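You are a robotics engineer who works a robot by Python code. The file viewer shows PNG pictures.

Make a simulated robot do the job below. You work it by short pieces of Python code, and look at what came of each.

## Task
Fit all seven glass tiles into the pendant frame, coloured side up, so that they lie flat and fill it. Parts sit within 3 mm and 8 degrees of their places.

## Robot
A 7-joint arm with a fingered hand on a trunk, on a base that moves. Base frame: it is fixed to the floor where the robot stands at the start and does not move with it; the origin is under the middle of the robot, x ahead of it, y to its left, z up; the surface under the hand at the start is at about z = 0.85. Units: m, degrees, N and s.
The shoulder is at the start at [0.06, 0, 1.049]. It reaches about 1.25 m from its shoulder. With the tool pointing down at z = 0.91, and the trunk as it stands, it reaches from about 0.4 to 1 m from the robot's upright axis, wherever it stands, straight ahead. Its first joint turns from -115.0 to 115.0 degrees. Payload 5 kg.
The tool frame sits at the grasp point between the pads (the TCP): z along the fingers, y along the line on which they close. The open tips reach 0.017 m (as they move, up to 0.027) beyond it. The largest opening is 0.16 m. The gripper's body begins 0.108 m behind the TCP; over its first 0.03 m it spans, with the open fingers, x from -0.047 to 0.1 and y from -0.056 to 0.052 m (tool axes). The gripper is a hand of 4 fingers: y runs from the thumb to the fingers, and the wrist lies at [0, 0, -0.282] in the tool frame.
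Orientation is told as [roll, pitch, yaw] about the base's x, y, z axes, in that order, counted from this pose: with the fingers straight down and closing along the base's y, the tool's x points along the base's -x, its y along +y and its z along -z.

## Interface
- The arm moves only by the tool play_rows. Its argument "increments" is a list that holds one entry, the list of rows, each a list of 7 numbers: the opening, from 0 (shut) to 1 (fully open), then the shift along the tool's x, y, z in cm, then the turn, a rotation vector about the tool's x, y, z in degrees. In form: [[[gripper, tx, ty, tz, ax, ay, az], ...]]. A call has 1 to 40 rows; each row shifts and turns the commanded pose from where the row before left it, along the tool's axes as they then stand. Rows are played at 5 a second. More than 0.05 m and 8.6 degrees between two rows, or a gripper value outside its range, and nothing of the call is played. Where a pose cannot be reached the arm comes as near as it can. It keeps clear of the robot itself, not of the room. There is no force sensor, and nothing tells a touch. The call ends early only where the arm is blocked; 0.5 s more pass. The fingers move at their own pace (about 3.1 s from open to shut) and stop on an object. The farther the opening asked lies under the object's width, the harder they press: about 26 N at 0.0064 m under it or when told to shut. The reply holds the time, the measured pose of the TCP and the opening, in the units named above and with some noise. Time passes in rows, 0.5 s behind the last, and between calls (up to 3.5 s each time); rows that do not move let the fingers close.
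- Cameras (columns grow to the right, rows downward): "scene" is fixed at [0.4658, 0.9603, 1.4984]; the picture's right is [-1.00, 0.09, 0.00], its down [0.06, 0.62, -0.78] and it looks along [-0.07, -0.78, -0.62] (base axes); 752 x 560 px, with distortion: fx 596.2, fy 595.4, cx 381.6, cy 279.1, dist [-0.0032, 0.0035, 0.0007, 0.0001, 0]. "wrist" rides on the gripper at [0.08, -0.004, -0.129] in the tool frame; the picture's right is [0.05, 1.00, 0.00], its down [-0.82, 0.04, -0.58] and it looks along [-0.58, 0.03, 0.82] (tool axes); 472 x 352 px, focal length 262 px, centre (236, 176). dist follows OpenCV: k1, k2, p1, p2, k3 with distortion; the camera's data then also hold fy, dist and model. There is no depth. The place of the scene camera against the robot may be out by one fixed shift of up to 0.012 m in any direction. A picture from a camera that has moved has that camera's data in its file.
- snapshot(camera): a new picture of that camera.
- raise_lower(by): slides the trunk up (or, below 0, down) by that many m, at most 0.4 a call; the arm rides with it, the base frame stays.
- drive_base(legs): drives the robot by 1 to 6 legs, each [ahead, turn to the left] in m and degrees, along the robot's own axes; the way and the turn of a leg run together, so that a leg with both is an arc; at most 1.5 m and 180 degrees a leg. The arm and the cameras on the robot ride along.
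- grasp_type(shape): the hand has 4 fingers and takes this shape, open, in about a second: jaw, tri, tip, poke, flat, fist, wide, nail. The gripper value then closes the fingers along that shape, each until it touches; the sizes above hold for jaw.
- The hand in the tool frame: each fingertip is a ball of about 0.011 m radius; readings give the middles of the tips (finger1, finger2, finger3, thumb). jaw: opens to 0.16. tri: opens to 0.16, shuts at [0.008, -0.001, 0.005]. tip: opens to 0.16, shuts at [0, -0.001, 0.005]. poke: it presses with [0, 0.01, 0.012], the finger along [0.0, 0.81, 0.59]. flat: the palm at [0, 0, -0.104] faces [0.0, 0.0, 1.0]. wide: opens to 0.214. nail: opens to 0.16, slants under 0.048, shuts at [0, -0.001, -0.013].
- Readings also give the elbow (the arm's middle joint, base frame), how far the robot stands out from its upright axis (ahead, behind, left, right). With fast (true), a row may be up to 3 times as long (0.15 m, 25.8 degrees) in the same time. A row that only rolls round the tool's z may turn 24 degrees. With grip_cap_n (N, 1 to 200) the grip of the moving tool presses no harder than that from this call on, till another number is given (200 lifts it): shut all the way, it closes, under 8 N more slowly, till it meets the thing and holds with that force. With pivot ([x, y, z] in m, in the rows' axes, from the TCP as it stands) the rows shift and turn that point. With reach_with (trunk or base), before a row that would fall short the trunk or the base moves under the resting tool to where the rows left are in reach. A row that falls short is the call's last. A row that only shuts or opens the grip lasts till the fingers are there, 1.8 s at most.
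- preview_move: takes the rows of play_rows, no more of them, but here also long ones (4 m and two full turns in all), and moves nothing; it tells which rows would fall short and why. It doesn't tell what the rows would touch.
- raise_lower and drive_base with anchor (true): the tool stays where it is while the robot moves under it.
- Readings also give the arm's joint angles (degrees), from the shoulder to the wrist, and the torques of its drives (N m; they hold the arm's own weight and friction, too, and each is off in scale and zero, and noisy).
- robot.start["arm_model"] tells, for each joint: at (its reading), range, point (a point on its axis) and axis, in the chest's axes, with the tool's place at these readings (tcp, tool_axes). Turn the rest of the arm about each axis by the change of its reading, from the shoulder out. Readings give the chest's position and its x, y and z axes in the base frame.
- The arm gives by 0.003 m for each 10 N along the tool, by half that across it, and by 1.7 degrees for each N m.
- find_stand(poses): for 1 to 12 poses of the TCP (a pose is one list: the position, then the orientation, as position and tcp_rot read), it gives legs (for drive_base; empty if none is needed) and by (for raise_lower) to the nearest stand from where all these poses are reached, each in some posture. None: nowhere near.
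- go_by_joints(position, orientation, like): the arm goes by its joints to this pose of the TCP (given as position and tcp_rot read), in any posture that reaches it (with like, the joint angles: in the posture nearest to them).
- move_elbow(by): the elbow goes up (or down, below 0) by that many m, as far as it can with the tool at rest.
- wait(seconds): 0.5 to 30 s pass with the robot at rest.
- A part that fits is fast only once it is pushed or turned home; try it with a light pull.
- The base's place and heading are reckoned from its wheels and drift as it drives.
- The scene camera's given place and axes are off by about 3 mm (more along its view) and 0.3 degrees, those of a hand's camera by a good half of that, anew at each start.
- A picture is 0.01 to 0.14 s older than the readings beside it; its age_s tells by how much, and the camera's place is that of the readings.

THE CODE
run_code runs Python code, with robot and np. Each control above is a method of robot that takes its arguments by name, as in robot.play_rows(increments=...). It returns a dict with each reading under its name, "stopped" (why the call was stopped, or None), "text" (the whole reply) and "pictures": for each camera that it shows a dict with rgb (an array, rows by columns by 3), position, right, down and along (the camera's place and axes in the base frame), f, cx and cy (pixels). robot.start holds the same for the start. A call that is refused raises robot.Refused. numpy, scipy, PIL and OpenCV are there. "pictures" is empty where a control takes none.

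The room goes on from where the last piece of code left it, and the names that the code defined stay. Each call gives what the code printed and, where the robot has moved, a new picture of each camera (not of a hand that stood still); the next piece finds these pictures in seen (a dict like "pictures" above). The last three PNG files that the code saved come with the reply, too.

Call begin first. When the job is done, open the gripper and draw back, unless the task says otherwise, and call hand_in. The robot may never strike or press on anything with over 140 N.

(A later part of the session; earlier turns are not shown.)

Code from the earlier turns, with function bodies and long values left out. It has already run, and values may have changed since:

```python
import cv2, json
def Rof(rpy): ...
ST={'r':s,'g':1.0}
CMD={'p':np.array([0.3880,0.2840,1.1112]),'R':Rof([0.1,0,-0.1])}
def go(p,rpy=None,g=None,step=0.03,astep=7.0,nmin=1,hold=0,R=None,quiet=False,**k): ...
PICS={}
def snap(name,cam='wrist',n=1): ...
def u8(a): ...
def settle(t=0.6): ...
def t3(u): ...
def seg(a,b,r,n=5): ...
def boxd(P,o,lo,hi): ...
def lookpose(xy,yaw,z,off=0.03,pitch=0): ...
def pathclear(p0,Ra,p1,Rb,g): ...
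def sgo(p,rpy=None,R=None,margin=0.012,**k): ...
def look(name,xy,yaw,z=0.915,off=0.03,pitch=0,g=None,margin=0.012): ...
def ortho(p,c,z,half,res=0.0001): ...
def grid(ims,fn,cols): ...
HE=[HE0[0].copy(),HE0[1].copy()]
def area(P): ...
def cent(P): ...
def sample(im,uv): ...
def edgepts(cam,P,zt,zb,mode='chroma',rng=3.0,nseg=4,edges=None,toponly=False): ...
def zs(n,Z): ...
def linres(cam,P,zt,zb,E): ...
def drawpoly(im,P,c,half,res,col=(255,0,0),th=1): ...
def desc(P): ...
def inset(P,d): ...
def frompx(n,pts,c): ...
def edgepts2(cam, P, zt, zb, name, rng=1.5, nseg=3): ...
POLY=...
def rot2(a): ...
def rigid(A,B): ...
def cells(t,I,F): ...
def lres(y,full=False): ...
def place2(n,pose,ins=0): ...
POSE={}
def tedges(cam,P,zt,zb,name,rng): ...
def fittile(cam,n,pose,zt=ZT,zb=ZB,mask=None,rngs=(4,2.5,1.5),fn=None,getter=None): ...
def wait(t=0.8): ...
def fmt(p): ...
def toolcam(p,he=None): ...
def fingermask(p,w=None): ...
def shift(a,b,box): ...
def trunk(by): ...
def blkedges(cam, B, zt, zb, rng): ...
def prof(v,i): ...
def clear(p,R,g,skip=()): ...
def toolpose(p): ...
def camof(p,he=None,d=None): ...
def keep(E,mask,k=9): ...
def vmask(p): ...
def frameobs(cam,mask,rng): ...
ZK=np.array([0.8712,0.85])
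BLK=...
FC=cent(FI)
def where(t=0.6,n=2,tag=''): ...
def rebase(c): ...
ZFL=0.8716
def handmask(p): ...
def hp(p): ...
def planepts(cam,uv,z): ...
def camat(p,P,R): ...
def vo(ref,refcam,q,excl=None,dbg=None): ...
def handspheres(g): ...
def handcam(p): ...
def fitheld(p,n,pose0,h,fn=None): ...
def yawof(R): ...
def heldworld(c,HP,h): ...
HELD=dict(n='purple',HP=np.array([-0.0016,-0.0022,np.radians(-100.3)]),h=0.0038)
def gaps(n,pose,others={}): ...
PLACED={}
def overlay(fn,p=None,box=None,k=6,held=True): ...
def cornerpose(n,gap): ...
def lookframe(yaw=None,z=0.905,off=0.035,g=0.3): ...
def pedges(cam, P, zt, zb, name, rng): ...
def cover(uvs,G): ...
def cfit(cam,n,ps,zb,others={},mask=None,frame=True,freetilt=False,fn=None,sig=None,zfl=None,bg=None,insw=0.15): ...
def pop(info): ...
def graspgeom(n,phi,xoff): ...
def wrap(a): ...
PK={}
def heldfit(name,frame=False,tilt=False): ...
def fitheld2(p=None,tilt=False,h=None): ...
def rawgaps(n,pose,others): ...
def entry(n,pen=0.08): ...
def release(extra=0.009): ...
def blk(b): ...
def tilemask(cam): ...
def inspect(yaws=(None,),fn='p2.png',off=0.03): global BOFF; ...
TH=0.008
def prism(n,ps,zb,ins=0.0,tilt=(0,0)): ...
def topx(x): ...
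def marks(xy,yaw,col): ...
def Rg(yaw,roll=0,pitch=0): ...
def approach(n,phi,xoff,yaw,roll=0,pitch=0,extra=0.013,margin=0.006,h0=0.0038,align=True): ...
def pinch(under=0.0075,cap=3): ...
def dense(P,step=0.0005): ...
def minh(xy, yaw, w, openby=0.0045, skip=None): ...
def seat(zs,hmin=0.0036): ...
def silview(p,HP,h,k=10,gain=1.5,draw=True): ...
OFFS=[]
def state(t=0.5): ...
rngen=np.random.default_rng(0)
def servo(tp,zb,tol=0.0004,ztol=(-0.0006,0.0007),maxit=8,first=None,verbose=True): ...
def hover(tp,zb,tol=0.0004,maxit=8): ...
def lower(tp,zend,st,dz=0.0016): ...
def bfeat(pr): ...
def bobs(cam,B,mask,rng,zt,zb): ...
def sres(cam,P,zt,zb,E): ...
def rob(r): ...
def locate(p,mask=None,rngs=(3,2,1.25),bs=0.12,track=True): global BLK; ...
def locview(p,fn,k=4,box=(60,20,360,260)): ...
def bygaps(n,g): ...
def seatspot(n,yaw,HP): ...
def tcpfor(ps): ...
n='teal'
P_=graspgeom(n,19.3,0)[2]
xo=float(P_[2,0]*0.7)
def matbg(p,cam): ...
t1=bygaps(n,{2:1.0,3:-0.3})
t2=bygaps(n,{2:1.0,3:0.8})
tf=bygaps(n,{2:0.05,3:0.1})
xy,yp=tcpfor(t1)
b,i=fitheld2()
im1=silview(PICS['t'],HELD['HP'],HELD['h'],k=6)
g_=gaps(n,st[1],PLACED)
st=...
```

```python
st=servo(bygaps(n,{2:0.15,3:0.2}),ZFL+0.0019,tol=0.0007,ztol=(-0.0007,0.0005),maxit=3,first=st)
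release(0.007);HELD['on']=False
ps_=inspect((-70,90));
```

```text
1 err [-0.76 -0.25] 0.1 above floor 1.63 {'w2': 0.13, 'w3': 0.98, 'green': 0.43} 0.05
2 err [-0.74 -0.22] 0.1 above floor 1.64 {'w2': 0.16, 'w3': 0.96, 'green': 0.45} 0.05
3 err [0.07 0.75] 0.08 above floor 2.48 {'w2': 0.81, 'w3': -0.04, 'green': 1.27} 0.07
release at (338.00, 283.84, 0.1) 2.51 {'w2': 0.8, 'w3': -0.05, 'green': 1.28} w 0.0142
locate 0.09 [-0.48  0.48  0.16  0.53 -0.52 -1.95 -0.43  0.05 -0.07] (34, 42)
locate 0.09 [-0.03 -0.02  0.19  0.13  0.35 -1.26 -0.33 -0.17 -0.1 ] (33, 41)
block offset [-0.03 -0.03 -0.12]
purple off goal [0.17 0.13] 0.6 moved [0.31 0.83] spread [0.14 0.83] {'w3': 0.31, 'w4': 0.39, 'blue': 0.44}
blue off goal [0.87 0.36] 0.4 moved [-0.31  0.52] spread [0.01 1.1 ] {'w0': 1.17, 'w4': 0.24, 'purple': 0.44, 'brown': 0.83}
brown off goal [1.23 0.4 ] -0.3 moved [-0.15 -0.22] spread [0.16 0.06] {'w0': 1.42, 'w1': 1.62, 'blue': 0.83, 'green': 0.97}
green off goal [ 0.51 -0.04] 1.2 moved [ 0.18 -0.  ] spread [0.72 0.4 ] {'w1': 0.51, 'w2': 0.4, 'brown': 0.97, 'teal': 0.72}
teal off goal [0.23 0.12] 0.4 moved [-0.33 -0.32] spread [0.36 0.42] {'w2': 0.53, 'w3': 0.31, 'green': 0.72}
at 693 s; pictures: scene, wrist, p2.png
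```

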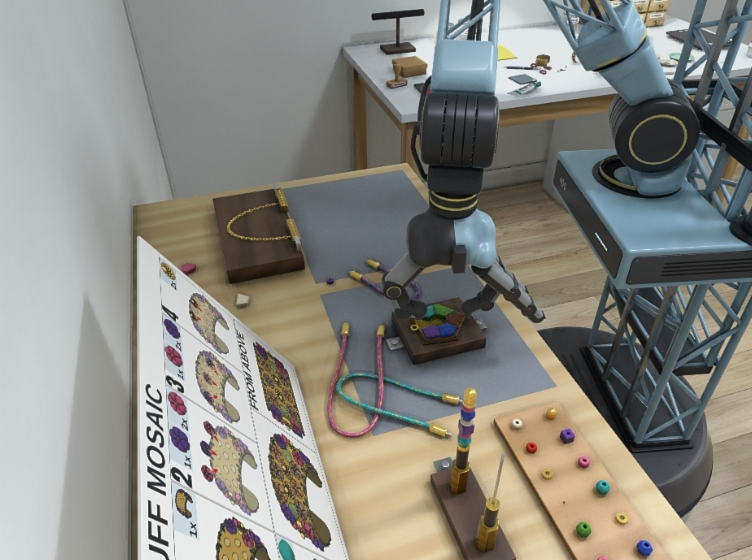

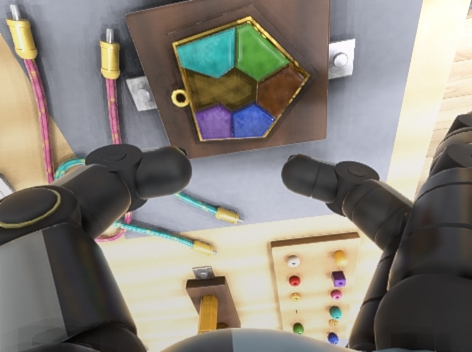

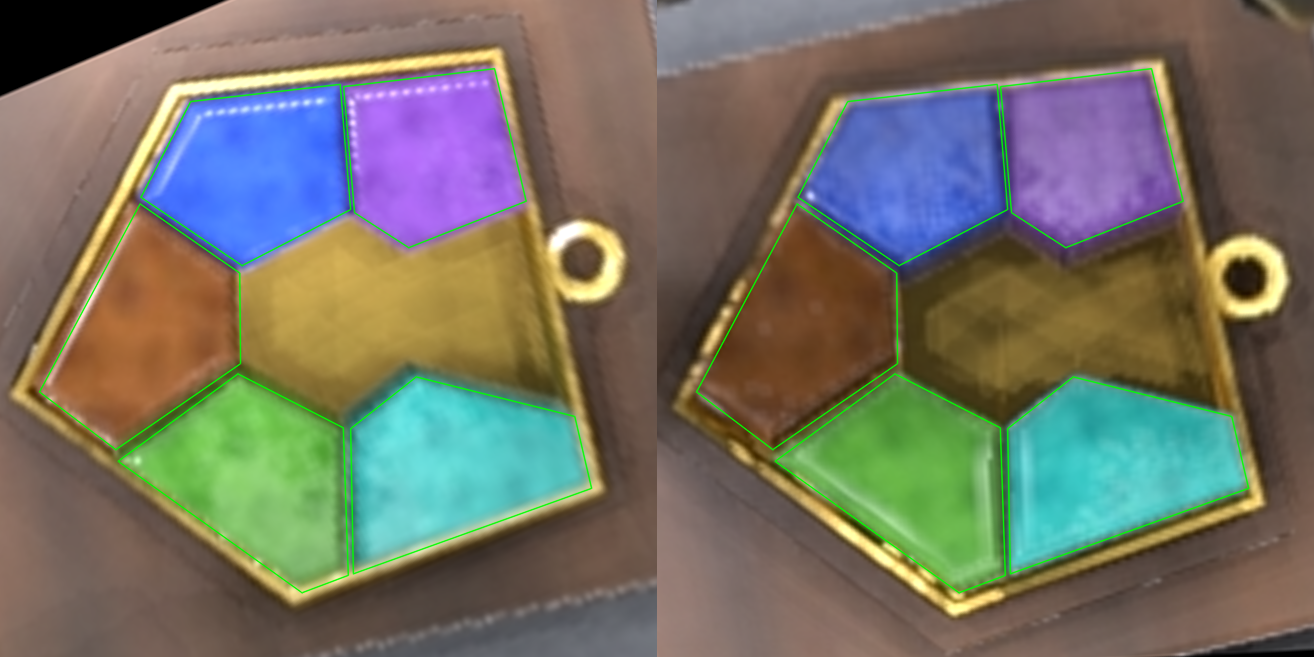

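```python
def nailpush(front,yaw,dist,h=0.0050,back=0.003):
    # thumb nail's front starts 'back' before the point 'front' and is moved on by 'dist' along the tool's y
    d=Rof([0,0,yaw])[:2,1];g=0.29;half=(g*0.16+0.0074)/2+0.0003
    xy=np.array(front)+d*(half-back);print('minh',minh(xy-d*-0.0015,yaw,2*half,0))
    sgo([*xy,0.90],[0,0,yaw],g=g,hold=3,margin=0.003,quiet=True);go([*xy,ZFL+0.013],step=0.004,quiet=True);offs=[]
    def to(P):
        for it in range(2):
            if offs: go(P-np.mean(offs,0),step=0.002,quiet=True)
            wait(0.5);c=locate(snap('t',n=2));offs.append(c['P']-CMD['p'])
            if np.abs(c['P']-P).max()<0.0007: break
        print('nail front past start',round(((c['P'][:2]-xy)@d-back)*1e3,2),'h',round((c['P'][2]-ZFL)*1e3,2),'side',round(np.cross(d,c['P'][:2]-xy)*1e3,2))
    to(np.r_[xy,ZFL+0.012]);to(np.r_[xy,ZFL+0.008]);to(np.r_[xy,ZFL+h]);to(np.r_[xy+d*back,ZFL+h]);to(np.r_[xy+d*(back+dist),ZFL+h])
    im=overlay(None,box=(110,80,310,230),k=4,held=False)
    go(CMD['p']-np.r_[d*0.002,0],step=0.002,quiet=True);go(CMD['p']+[0,0,0.015],step=0.004,quiet=True);return im
import warnings;warnings.filterwarnings('ignore')
Pb=place2('brown',PLACED['brown']);front=(Pb[3]+Pb[4])/2;print(front)
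im=nailpush(front,94,0.0021);grid([im],'p1.png',1)
PLACED['brown']=PLACED['brown']+[-0.0014,-0.0003,0]
ps_=inspect((90,-70));
```

```text
[0.30772163 0.30445239]
minh (0.0038, 'blue')
nail front past start -2.41 h 13.62 side -0.75
nail front past start -2.64 h 8.22 side -0.68
nail front past start -2.51 h 5.05 side 0.17
nail front past start -0.22 h 4.67 side 0.62
nail front past start 1.84 h 4.82 side 0.63
locate 0.08 [ 0.37  0.29  0.13  0.47  0.13  0.05  0.27 -0.29  0.09] (26, 44)
locate 0.07 [-0.1   0.09  0.05 -0.4  -0.37  0.61  0.18 -0.19  0.08] (18, 46)
block offset [ 0.2  -0.27 -0.03]
purple off goal [0.32 0.07] 0.2 moved [ 0.15 -0.06] spread [0.27 0.91] {'w3': 0.23, 'w4': 0.52, 'blue': 1.03}
blue off goal [0.38 0.07] -0.3 moved [-0.49 -0.29] spread [0.06 0.87] {'w0': 0.84, 'w4': 0.52, 'purple': 1.03, 'brown': 0.7}
brown off goal [0.79 0.29] 0.5 moved [0.96 0.19] spread [0.38 0.07] {'w0': 1.02, 'w1': 1.24, 'blue': 0.7, 'green': 0.87}
green off goal [0.18 0.23] 0.9 moved [-0.33  0.27] spread [0.58 0.44] {'w1': 0.63, 'w2': 0.77, 'brown': 0.87, 'teal': 0.97}
teal off goal [0.19 0.04] -0.1 moved [-0.03 -0.08] spread [0.39 0.5 ] {'w2': 0.54, 'w3': 0.4, 'green': 0.97}
at 715 s; pictures: scene, wrist, p1.png, p2.png
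```

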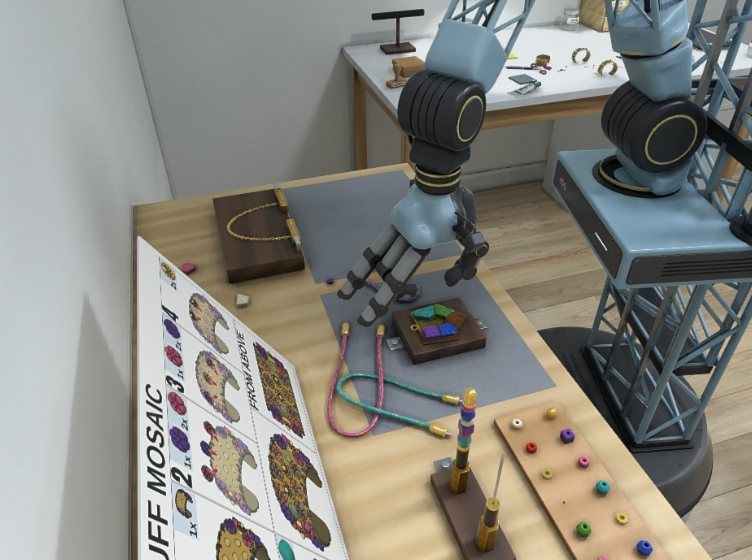

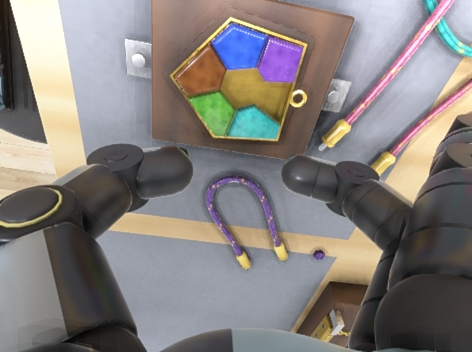

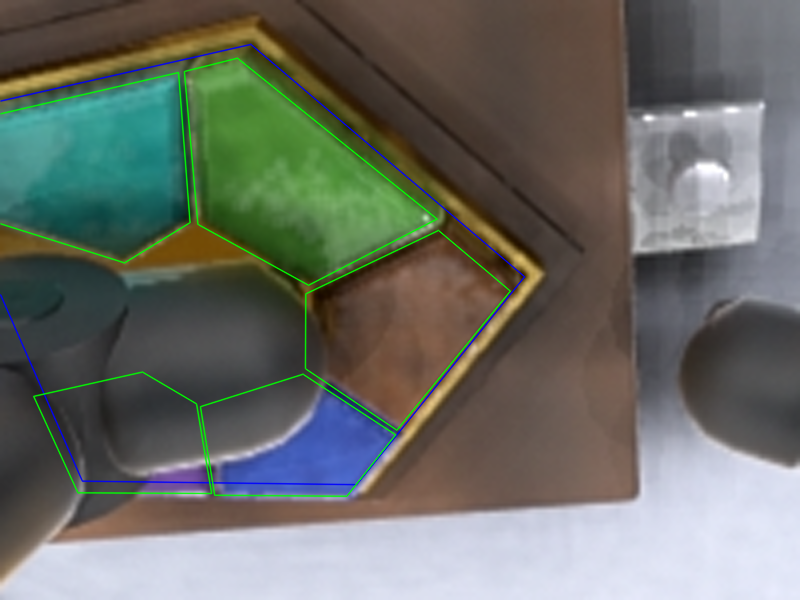

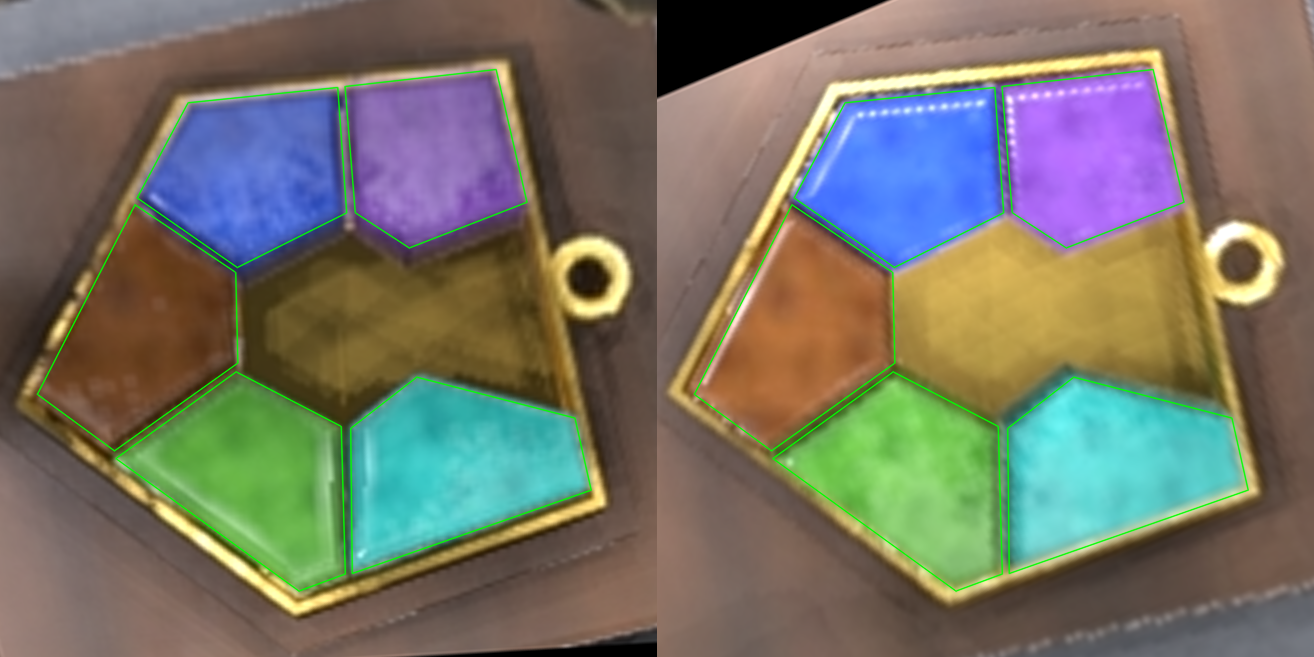

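```python
def topview(c0,yaw,pitch=14,z=0.895,njit=4,half=0.045,res=0.00008,zp=None):
    R=Rg(yaw,0,pitch);P=np.r_[np.array(c0)-(R@HE[0])[:2],z];ims=[];cams=[]
    sgo(np.r_[CMD['p'][:2],max(0.915,CMD['p'][2])],margin=0.003,quiet=True);sgo(P+[0,0,0.02],R=R,g=0.3,quiet=True,margin=0.005,astep=6)
    for j in range(njit):
        sgo(P+np.r_[rngen.uniform(-0.0015,0.0015,2),0],quiet=True,margin=0.005,step=0.006);wait(0.6);p=snap('t',n=2);c=locate(p,bs=0.3);cams.append(c)
        ims.append(ortho(c,FC,zp or ZFL+TH-0.001,half,res))
    im=np.mean(ims,0);im=im+1.0*(im-cv2.GaussianBlur(im,(0,0),0.0005/res))
    return im,cams
imA,cA=topview(FC+[-0.006,0],-77)
im=u8(imA)
for m in PLACED:
    for q in dense(place2(m,PLACED[m]),0.001): cv2.circle(im,(int(((q[0]-FC[0]+0.045)/0.00008-0.5)*16),int(((FC[1]+0.045-q[1])/0.00008-0.5)*16)),20,(0,0,0),-1,cv2.LINE_AA,4)
grid([im],'p1.png',1)
```

```text
at 721 s; pictures: scene, wrist, p1.png
```

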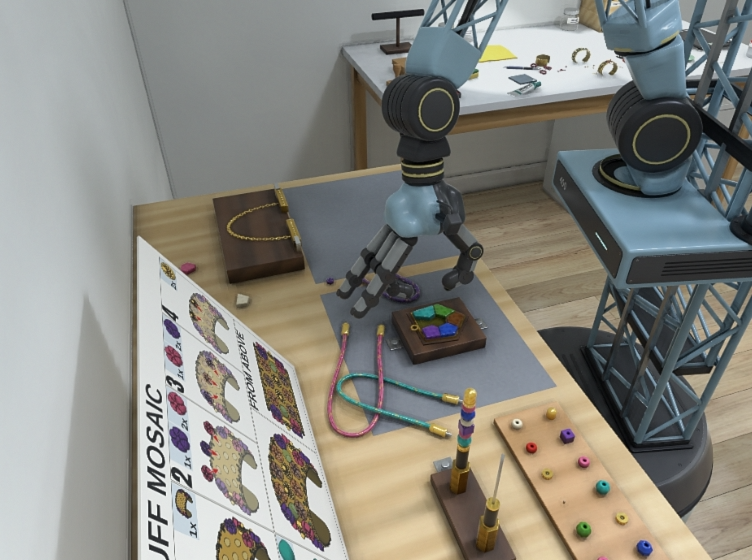

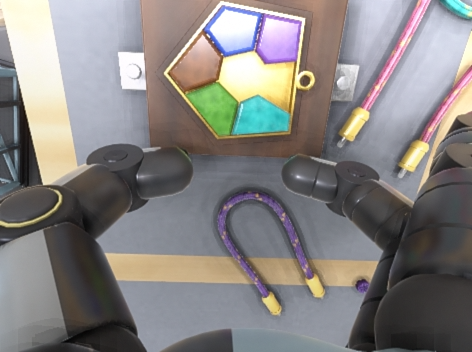

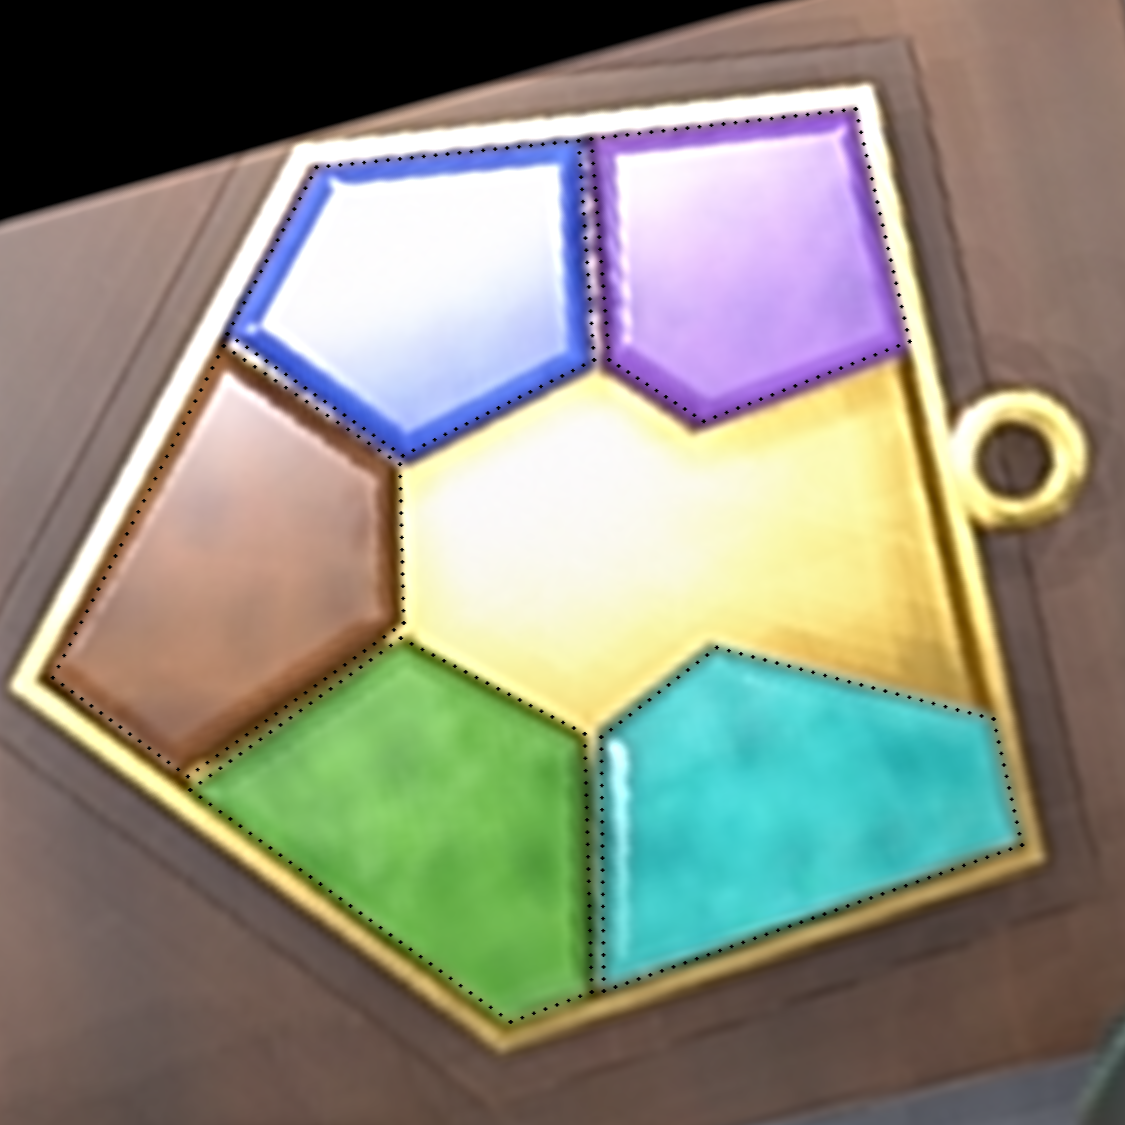

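```python
PLACED['brown']+=[-0.0002,0,0];PLACED['blue']+=[0,-0.00025,0];PLACED['purple']+=[0,-0.00025,0]
n='white';P_=graspgeom(n,98.3,0)[2];print((P_*1e3).round(1));xo=float((P_[0,0]+P_[1,0])/4)
sgo(np.r_[CMD['p'][:2],0.95],margin=0.003,quiet=True);sgo([0.42,0.24,0.97],[0,0,0],g=0.17,quiet=True);sgo([0.55,0.21,0.96],[0,0,70],quiet=True);sgo([*POSE[n][:2],0.93],[0,0,85],quiet=True)
approach(n,98.3,xo,85,roll=1.0,h0=0.0041)
pinch(cap=3.5)
grid([silview(PICS[k],HELD['HP'] if k!='pre' else PK['HP'],HELD['h'],k=7,gain=1.1) for k in('pre','closed','lifted')],'p1.png',3)
```

```text
[[  9.6   9.6]
 [ -6.3  10.9]
 [-14.8  -9.5]
 [ 13.4  -7.3]]
tile (625.88, 200.16, -12.7) {'ins': -0.07, 'rms': 0.25} was (624.92, 198.76, -13.1)
0 h 3.64 err(hand) [ 0.26 -0.83] (625.71, 200.10, -12.5)
width 19.2 HP (-0.55, -1.84, -98.3)
asked 5.6 width 0.0115 [[0.0303, 0.1096, -0.0041], [-0.0001, 0.0154, -0.0111], [-0.0292, 0.11, -0.0045], [-0.0001, -0.0198, -0.0143]] [0.6224, 0.2007, 0.8545] [1.1, -0.2, 85.5]
0.0109 [[0.0301, 0.1078, -0.0026], [-0.0001, 0.0145, -0.0115], [-0.0304, 0.1091, -0.0031], [-0.0005, -0.0207, -0.013]]
pre (-0.61, -1.80, -97.9) {'ins': -0.01, 'rms': 0.27}
closed (-1.09, -2.61, -99.2) {'ins': -0.04, 'rms': 0.28}
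lifted (-1.90, -3.32, -98.5) {'ins': -0.1, 'rms': 0.25}
at 742 s; pictures: scene, wrist, p1.png
```

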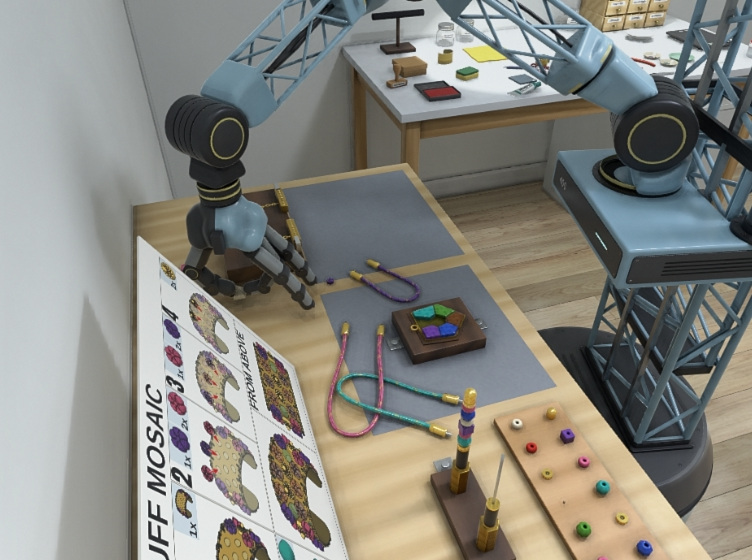

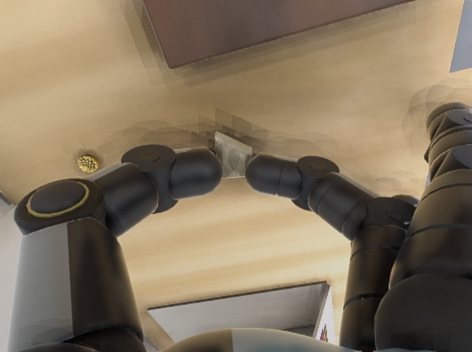

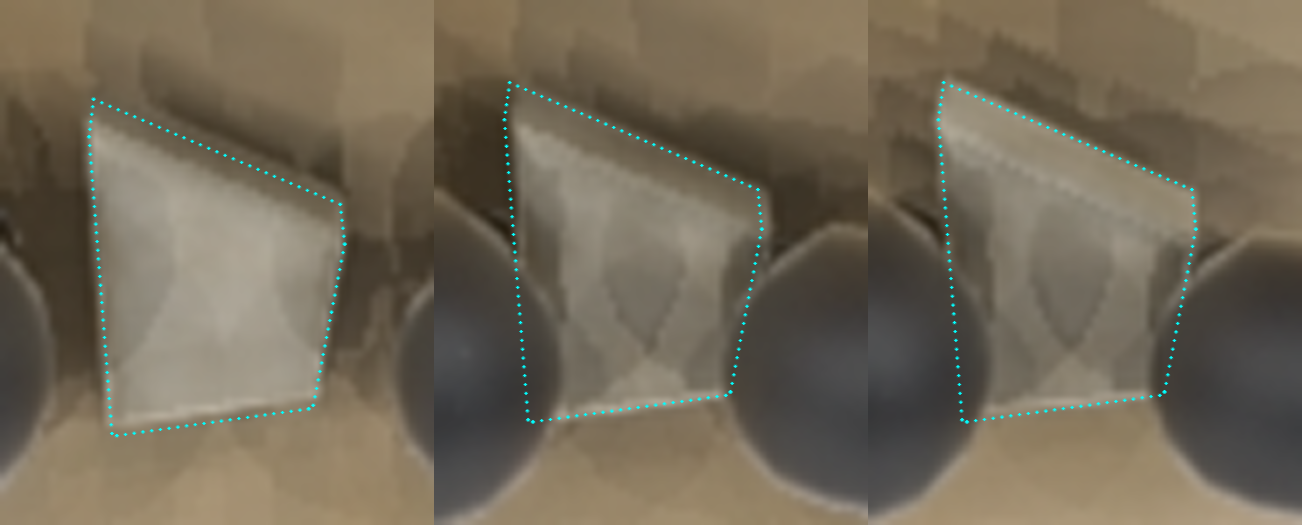

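```python
HELD['h']=0.0044
nr1=np.array([0.6,0.8]);spot=np.array([0.2835,0.2615]);print([( (spot-POLY['frame'][1])@nr1).round(4)],boxd(np.array([[*spot,0.86]]),np.r_[BLK.mean(0),0],(-0.058,-0.05,0),(0.058,0.05,1)))
yw=53.3;xy=spot-rot2(np.radians(yw))@HELD['HP'][:2]
sgo(np.r_[CMD['p'][:2],0.93],step=0.008,quiet=True,margin=0.005)
sgo([*xy,0.925],[0,0,yw],step=0.015,astep=5,quiet=True);sgo([*xy,0.888],step=0.006,margin=0.003,quiet=True)
OFFS.clear();c,ps,z=state();go(CMD['p']+np.r_[spot-ps[:2],-0.004],quiet=True,step=0.003);c,ps,z=state()
P=place2(n,ps);print('tile to frame outer edge',((POLY['frame'][1]-P)@nr1).min(),fmt(ps),ST['r']['width'],c['d'].round(1))
overlay('p2.png',k=4,box=(120,70,360,260))
```

```text
[np.float64(-0.0201)] [-0.01358545]
tile to frame outer edge 0.006600776950986932 (283.67, 261.46, -44.9) 0.01 [-1.3 -0.1 -1.1  0.1  1.  -0.   0.1 -0.   0. ]
at 753 s; pictures: scene, wrist, p2.png
```

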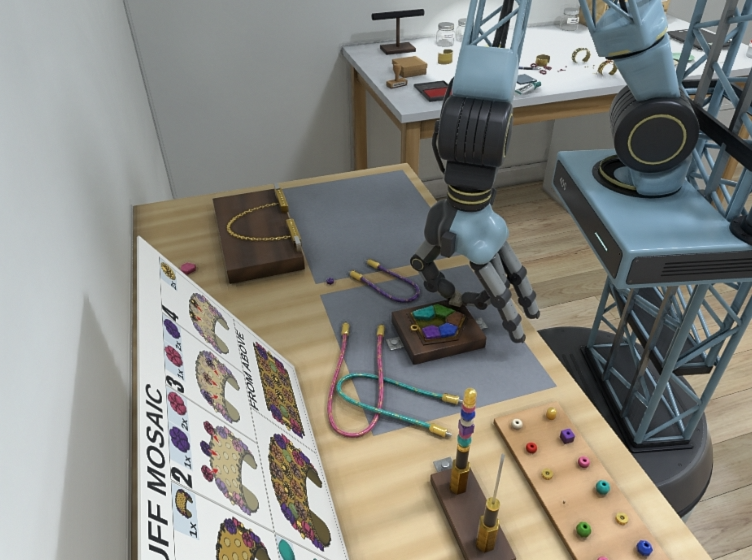

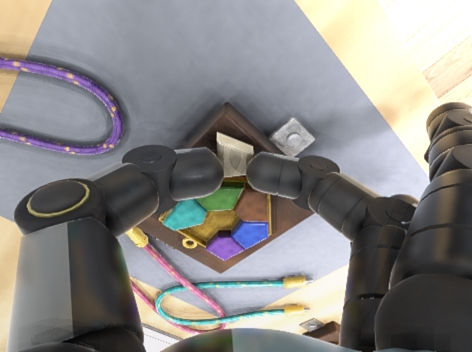

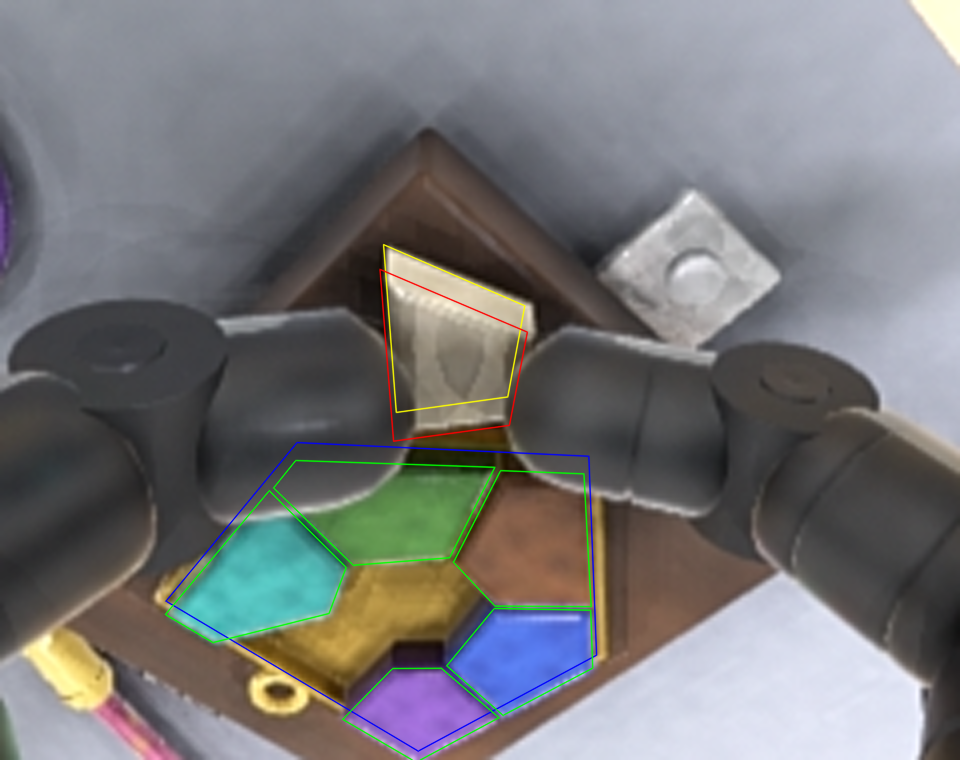

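```python
go(CMD['p']+np.r_[-nr1*0.0015,0],quiet=True)
def seat(zs,hmin=0.0036,up=0.0145):
    c=where();off=c['P']-CMD['p'];xy=CMD['p'][:2].copy();offs=[off[2]]
    for hh in (0.0085,0.007,0.006,0.005,0.004,0.003,0.002):
        go(np.r_[xy,zs+hh-np.mean(offs)],quiet=True,step=0.003);wait(0.5);p=snap('t',n=3);c=locate(p,track=hh>0.006);h=c['P'][2]-zs
        if hh>0.0065: offs.append(c['P'][2]-CMD['p'][2])
        print('cmd h',hh*1e3,'h',round(h*1e3,2),ST['r']['width'],ST['r']['joint torques'][1])
        if h<hmin+0.0005 or h-hh>0.0014: break
    HELD['hp']=h;PICS['pressed']=p
    go(np.r_[xy,zs+up-np.mean(offs)],quiet=True,step=0.003);c=where(n=3);PICS['seated']=PICS['t']
def hfit(p,h,bgm=None):
    return cfit(handcam(p),HELD['n'],HELD['HP'],-h,mask=fingermask(p),frame=False)
seat(ZK[0],up=0.02)
b,i=hfit(PICS['pressed'],HELD['hp']);print(fmt(b),i);b2,i=hfit(PICS['seated'],HELD['hp']);print(fmt(b2),i,ST['r']['width'])
grid([silview(PICS['pressed'],b,HELD['hp'],k=8),silview(PICS['seated'],b,HELD['hp'],k=8)],'p1.png',2)
```

```text
true-cmd [-2.05  1.42 -0.24] [-0.06 -0.08  0.27] true [-39.23 -38.97   7.96] 0.05
cmd h 8.5 h 7.91 0.0101 -24.55
cmd h 7.0 h 7.55 0.0101 -24.61
cmd h 6.0 h 6.28 0.01 -24.92
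cmd h 5.0 h 6.19 0.01 -25.5
cmd h 4.0 h 5.49 0.01 -25.1
 true-cmd [-1.72  1.63 -0.35] [-0.06 -0.09  0.32] true [-38.91 -38.77  12.65] 0.05
(-1.39, -3.06, -99.2) {'ins': -0.07, 'rms': 0.45}
(-1.84, -2.89, -98.3) {'ins': -0.24, 'rms': 0.72} 0.0099
at 762 s; pictures: scene, wrist, p1.png
```

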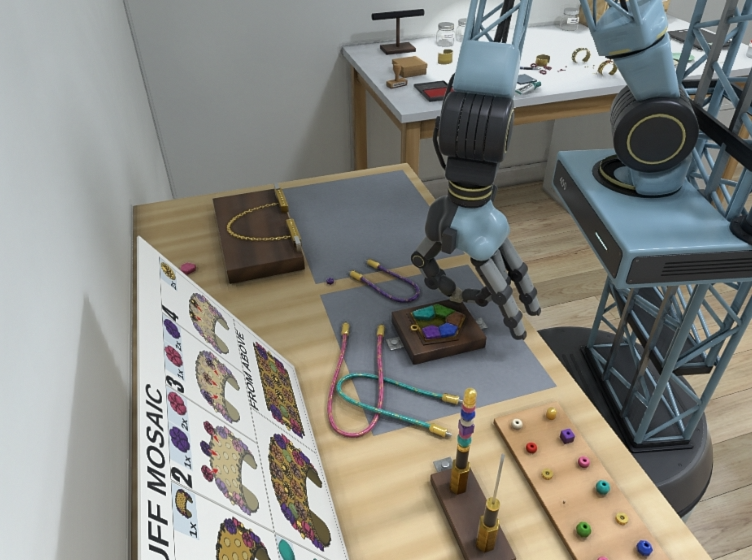

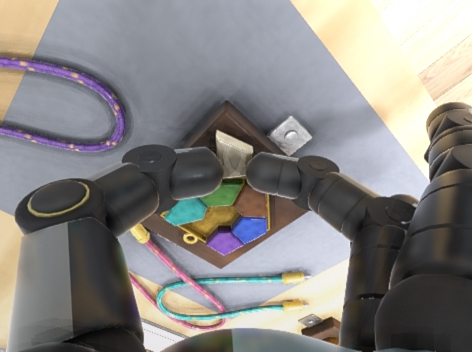

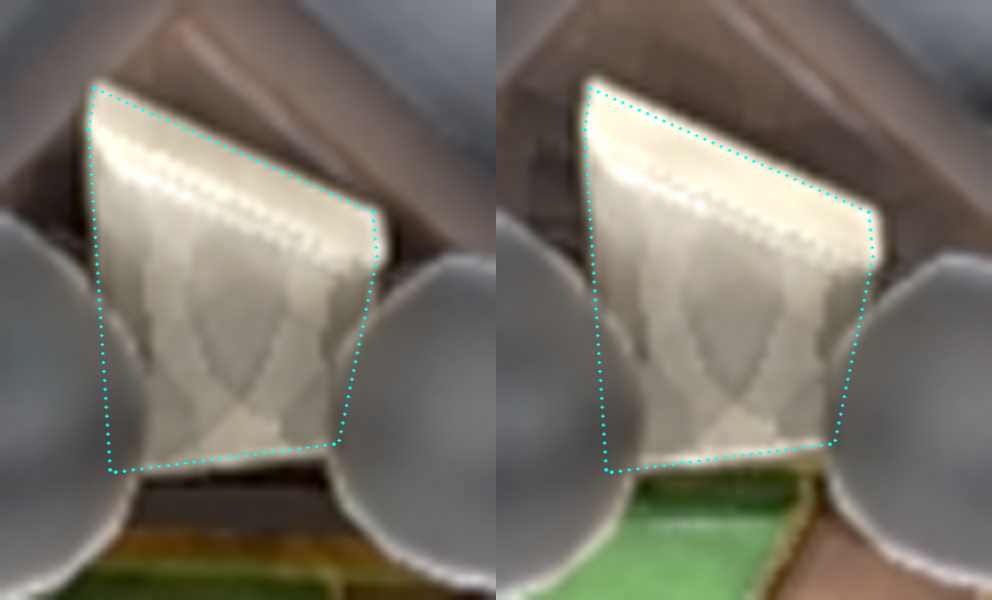

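```python
def seat(zs,hmin=0.0042,up=0.02,over=0.0027):
    c=where();off=c['P']-CMD['p'];xy=CMD['p'][:2].copy();offs=[off[2]]
    for hh in (0.0095,0.006,0.0045,0.0035,0.0025,0.0015):
        go(np.r_[xy,zs+hh-np.mean(offs)],quiet=True,step=0.003);wait(0.5);p=snap('t',n=3);c=locate(p,track=hh>0.007);h=c['P'][2]-zs
        if hh>0.009: offs.append(c['P'][2]-CMD['p'][2])
        print('cmd h',hh*1e3,'h',round(h*1e3,2),'read',round((camof(p)['P'][2]-zs)*1e3,2),ST['r']['width'],ST['r']['joint torques'][1])
        if h<hmin or h-hh>over: break
    HELD['hp']=h;PICS['pressed']=p
    go(np.r_[xy,zs+up-np.mean(offs)],quiet=True,step=0.003);c=where(n=3);PICS['seated']=PICS['t']
seat(ZK[0])
b,i=hfit(PICS['pressed'],HELD['hp']);print(fmt(b),i);b2,i=hfit(PICS['seated'],HELD['hp']);print(fmt(b2),i,ST['r']['width'])
grid([silview(PICS['pressed'],b,HELD['hp'],k=8,gain=1.2),silview(PICS['seated'],b,HELD['hp'],k=8,gain=1.2)],'p1.png',2)
```

```text
true-cmd [-1.73  1.66 -0.39] [-0.06 -0.09  0.32] true [-38.92 -38.73  12.61] 0.06
cmd h 9.5 h 8.79 read 9.09 0.011 -25.17
cmd h 6.0 h 5.75 read 7.1 0.011 -25.14
cmd h 4.5 h 4.69 read 5.55 0.0108 -25.19
cmd h 3.5 h 4.52 read 5.09 0.0115 -23.94
cmd h 2.5 h 3.77 read 4.45 0.0118 -23.39
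 true-cmd [-1.25  1.18  0.32] [-0.04 -0.12 -0.21] true [-38.43 -39.22  13.72] 0.03
(-1.79, -2.61, -98.8) {'ins': -0.07, 'rms': 0.41}
(-2.71, -3.06, -98.6) {'ins': -0.1, 'rms': 0.85} 0.0112
at 770 s; pictures: scene, wrist, p1.png
```

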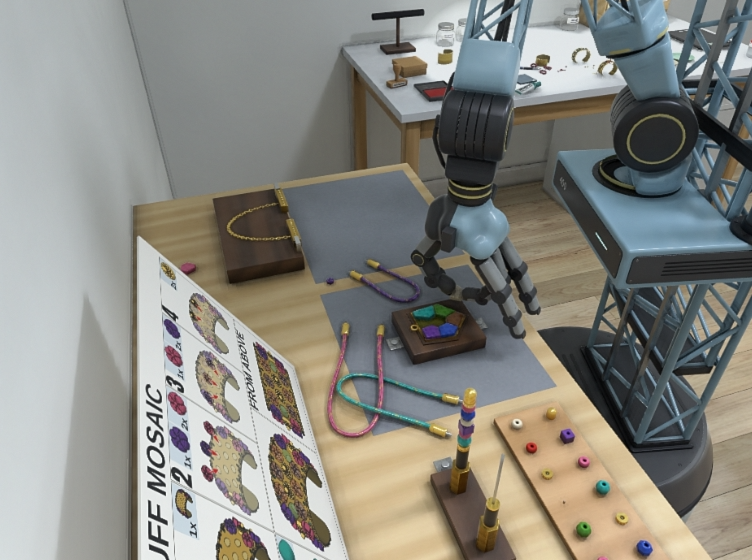

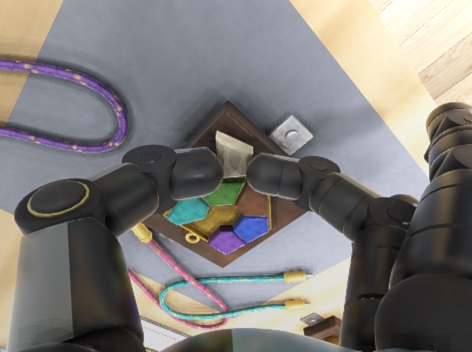

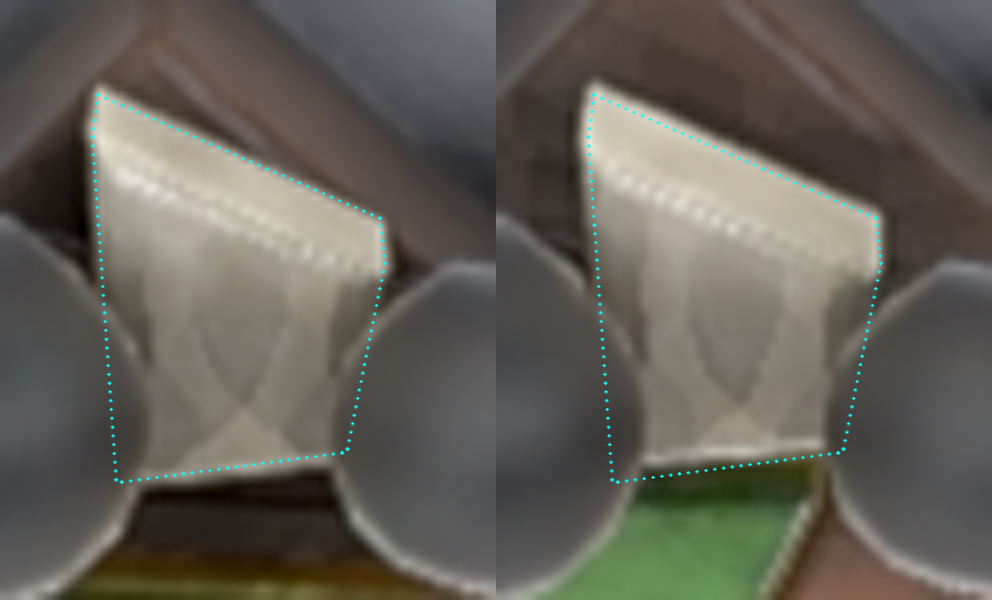

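```python
HELD['HP']=b
c=where();xy=CMD['p'][:2].copy();off=(c['P']-CMD['p'])[2];ims=[]
for hh in (0.008,0.0065,0.0057,0.005):
    go(np.r_[xy,ZK[0]+hh-off],quiet=True,step=0.003);wait(0.5);p=snap('t',n=3);c=locate(p,track=False);h=c['P'][2]-ZK[0];print(hh,round(h*1e3,2),ST['r']['width'])
    if h<0.0056: break
ims.append(silview(p,b,0.005,k=7,gain=1.2));PICS['pressed']=p;hp_=h
go(CMD['p']+[0,0,0.014],step=0.003,quiet=True);c=where(n=3);ims.append(silview(PICS['t'],b,0.005,k=7,gain=1.2))
wait(3);ims.append(silview(snap('t',n=3),b,0.005,k=7,gain=1.2));print(ST['r']['width'])
grid(ims,'p1.png',3)
```

```text
true-cmd [-1.26  1.16  0.32] [-0.04 -0.11 -0.21] true [-38.45 -39.23  13.72] 0.04
0.008 8.25 0.0104
0.0065 5.49 0.0104
 true-cmd [-1.61  1.34 -0.29] [-0.04 -0.04 -0.15] true [-38.79 -39.05  12.54] 0.04
0.0105
at 779 s; pictures: scene, wrist, p1.png
```

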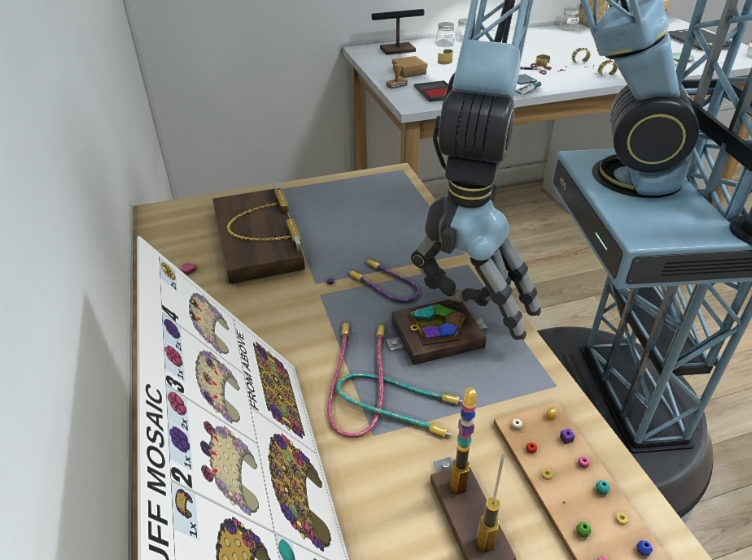

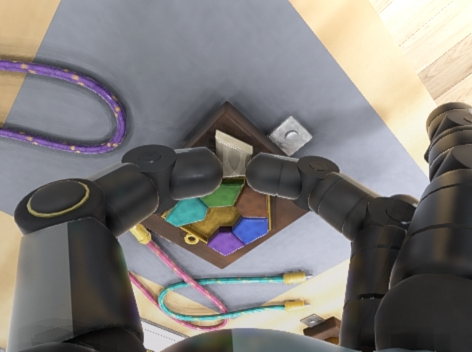

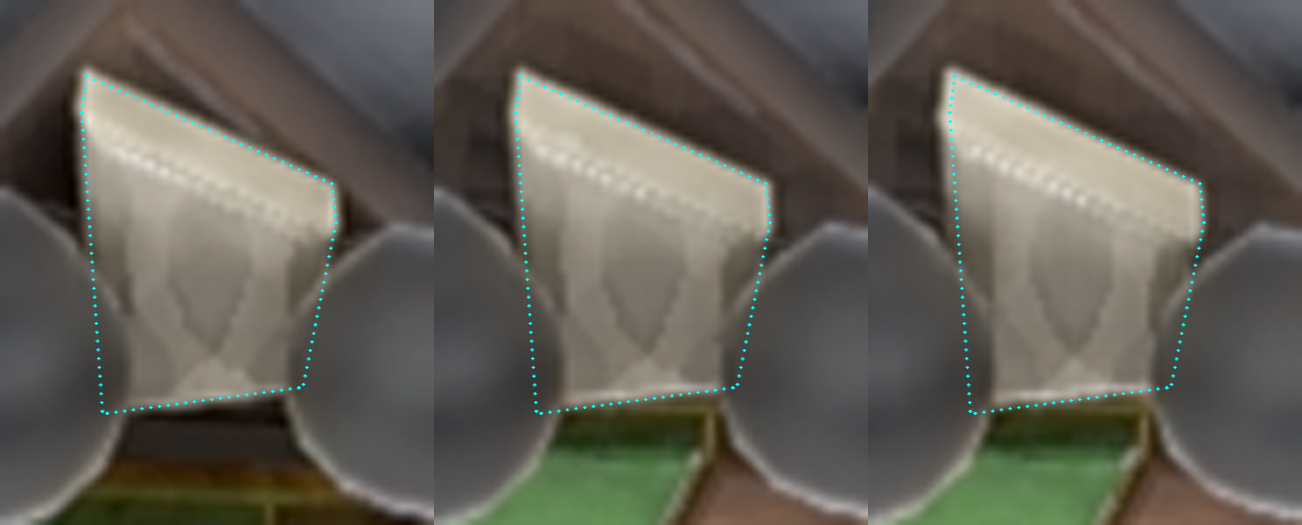

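```python
HELD['HP']=np.array([-0.0018,-0.0031,np.radians(-98.7)]);HELD['h']=0.0052
def whitepose(w3,bias=0.0):
    ps=bygaps(n,{3:w3});al=np.array([np.cos(np.radians(102.8)),np.sin(np.radians(102.8))])
    ts=np.linspace(-0.002,0.002,81);k=np.argmax([min(gaps(n,ps+np.r_[al*t,0],PLACED).get(m,9) for m in('purple','teal')) for t in ts])
    return ps+np.r_[al*(ts[k]+bias),0]
t1=whitepose(-1.0,0.0004);t2=whitepose(1.0,0.0003);tf=whitepose(0.1)
print(gaps(n,t1,PLACED),gaps(n,t2,PLACED),gaps(n,tf,PLACED),minh(*tcpfor(t2),PK['w']),minh(*tcpfor(tf),PK['w']))
xy,yp=tcpfor(t1)
sgo(np.r_[CMD['p'][:2],0.90],step=0.006,quiet=True,margin=0.002);sgo([*xy,0.90],[0,0,yp],step=0.008,astep=5,quiet=True,margin=0.002);sgo([*xy,0.891],step=0.005,margin=0.002,quiet=True)
OFFS.clear();st=servo(t1,ZFL+0.0115,tol=0.0007,maxit=4);print(ST['r']['width'])
grid([silview(PICS['t'],HELD['HP'],HELD['h'],k=8,gain=1.2)],'p1.png',1);locview(PICS['t'],'p2.png',k=3,box=(120,40,380,230))
```

```text
{'w3': -1.0, 'purple': 1.11, 'teal': 1.83} {'w3': 1.0, 'purple': 0.58, 'teal': 1.13} {'w3': 0.1, 'purple': 1.15, 'teal': 1.15} (0.0045, 'brown') (0.0043, 'rim')
0 err [-1.13  0.33] -0.3 above floor 15.47 {'w3': -0.03, 'purple': 0.36, 'teal': 1.84} 0.07
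1 err [0.45 0.47] -0.26 above floor 10.55 {'w3': -1.6, 'purple': 0.81, 'teal': 2.38} 0.08
2 err [ 0.54 -0.33] -0.22 above floor 11.14 {'w3': -1.51, 'purple': 1.59, 'teal': 1.64} 0.11
0.0105
at 786 s; pictures: scene, wrist, p1.png, p2.png
```

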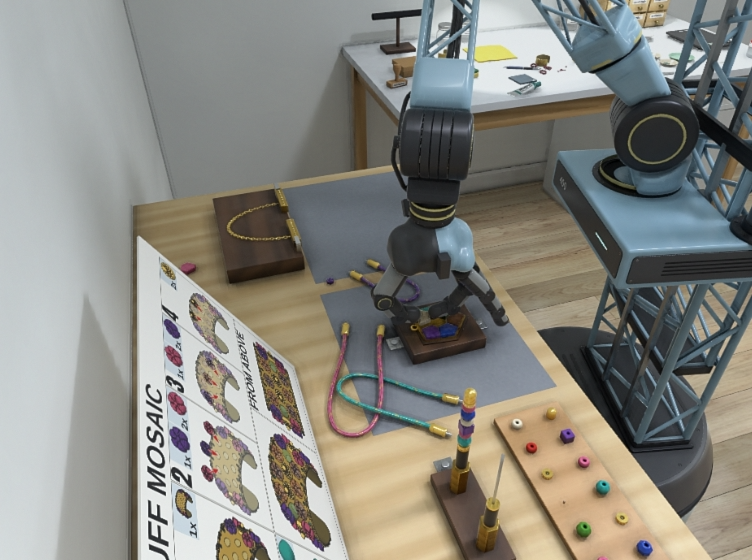

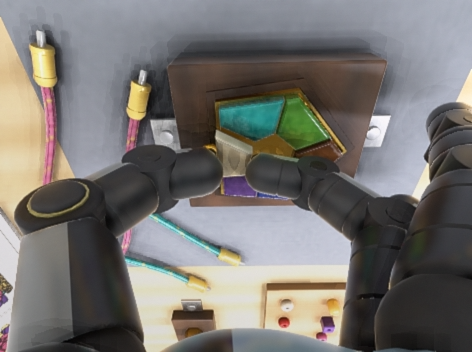

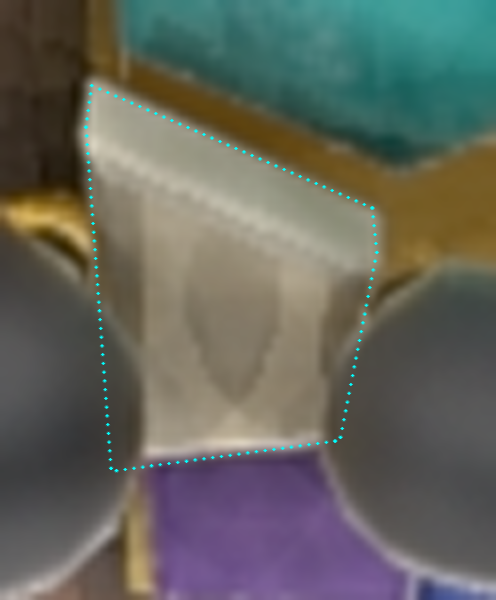

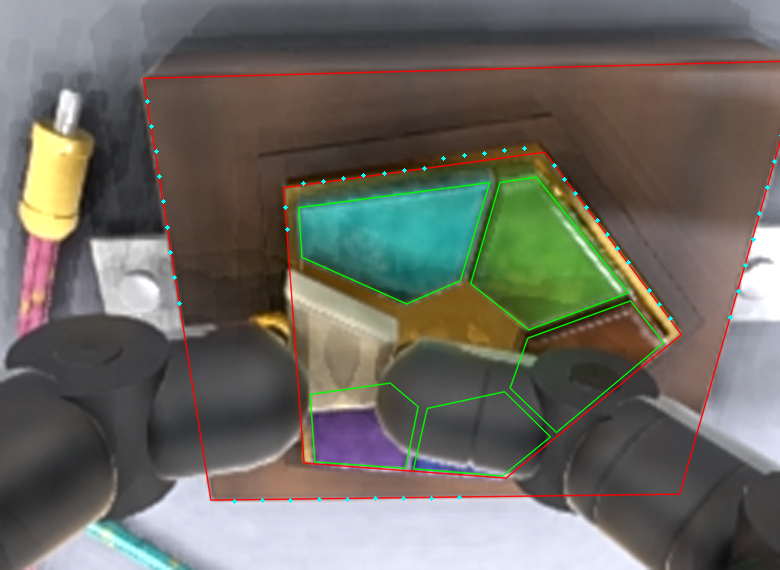

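```python
ims=[]
def sv(): ims.append(silview(PICS['t'],HELD['HP'],HELD['h'],k=6,gain=1.2))
st=servo(t1,ZFL+0.009,tol=0.0008,maxit=2,first=st)
st=servo(t1,ZFL+0.007,tol=0.0009,maxit=2,first=st);sv()
st=servo(t1,ZFL+0.0053,tol=0.001,ztol=(-0.0006,0.0006),maxit=2,first=st);sv()
print('shift');st=servo(t2,ZFL+0.0053,tol=0.0005,ztol=(-0.0008,0.0007),maxit=4,first=st);sv()
if gaps(n,st[1],PLACED)['w3']>0.5:
    print('down');st=servo(t2,ZFL+0.003,tol=0.0009,maxit=2,first=st)
    st=servo(t2,ZFL+0.0008,tol=0.0009,maxit=2,first=st);sv()
print(ST['r']['width']);grid(ims,'p1.png',4)
```

```text
1 err [-0.17  0.95] -0.26 above floor 9.4 {'w3': -1.1, 'purple': 0.13, 'teal': 2.69} 0.08
2 err [-1.06  0.41] -0.29 above floor 8.94 {'w3': -0.12, 'purple': 0.31, 'teal': 1.93} 0.09
1 err [-0.97  0.62] -0.24 above floor 7.65 {'w3': -0.24, 'purple': 0.16, 'teal': 2.17} 0.07
2 err [-0.79 -0.1 ] -0.28 above floor 7.15 {'w3': -0.27, 'purple': 0.88, 'teal': 1.51} 0.09
1 err [-0.44  0.32] -0.29 above floor 5.61 {'w3': -0.71, 'purple': 0.62, 'teal': 2.01} 0.07
shift
1 err [-0.33  0.83] -0.28 above floor 5.51 {'w3': 1.07, 'purple': -0.35, 'teal': 1.83} 0.07
2 err [-0.28 -0.03] -0.32 above floor 5.3 {'w3': 1.21, 'purple': 0.47, 'teal': 1.0} 0.08
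down
1 err [-0.22  0.1 ] -0.29 above floor 3.07 {'w3': 1.13, 'purple': 0.38, 'teal': 1.15} 0.07
1 err [ 0.82 -0.31] -0.24 above floor -0.3 {'w3': 0.22, 'purple': 1.13, 'teal': 1.03} 0.08
2 err [ 0.82 -0.31] -0.24 above floor -0.27 {'w3': 0.22, 'purple': 1.13, 'teal': 1.03} 0.09
0.0105
at 797 s; pictures: scene, wrist, p1.png
```

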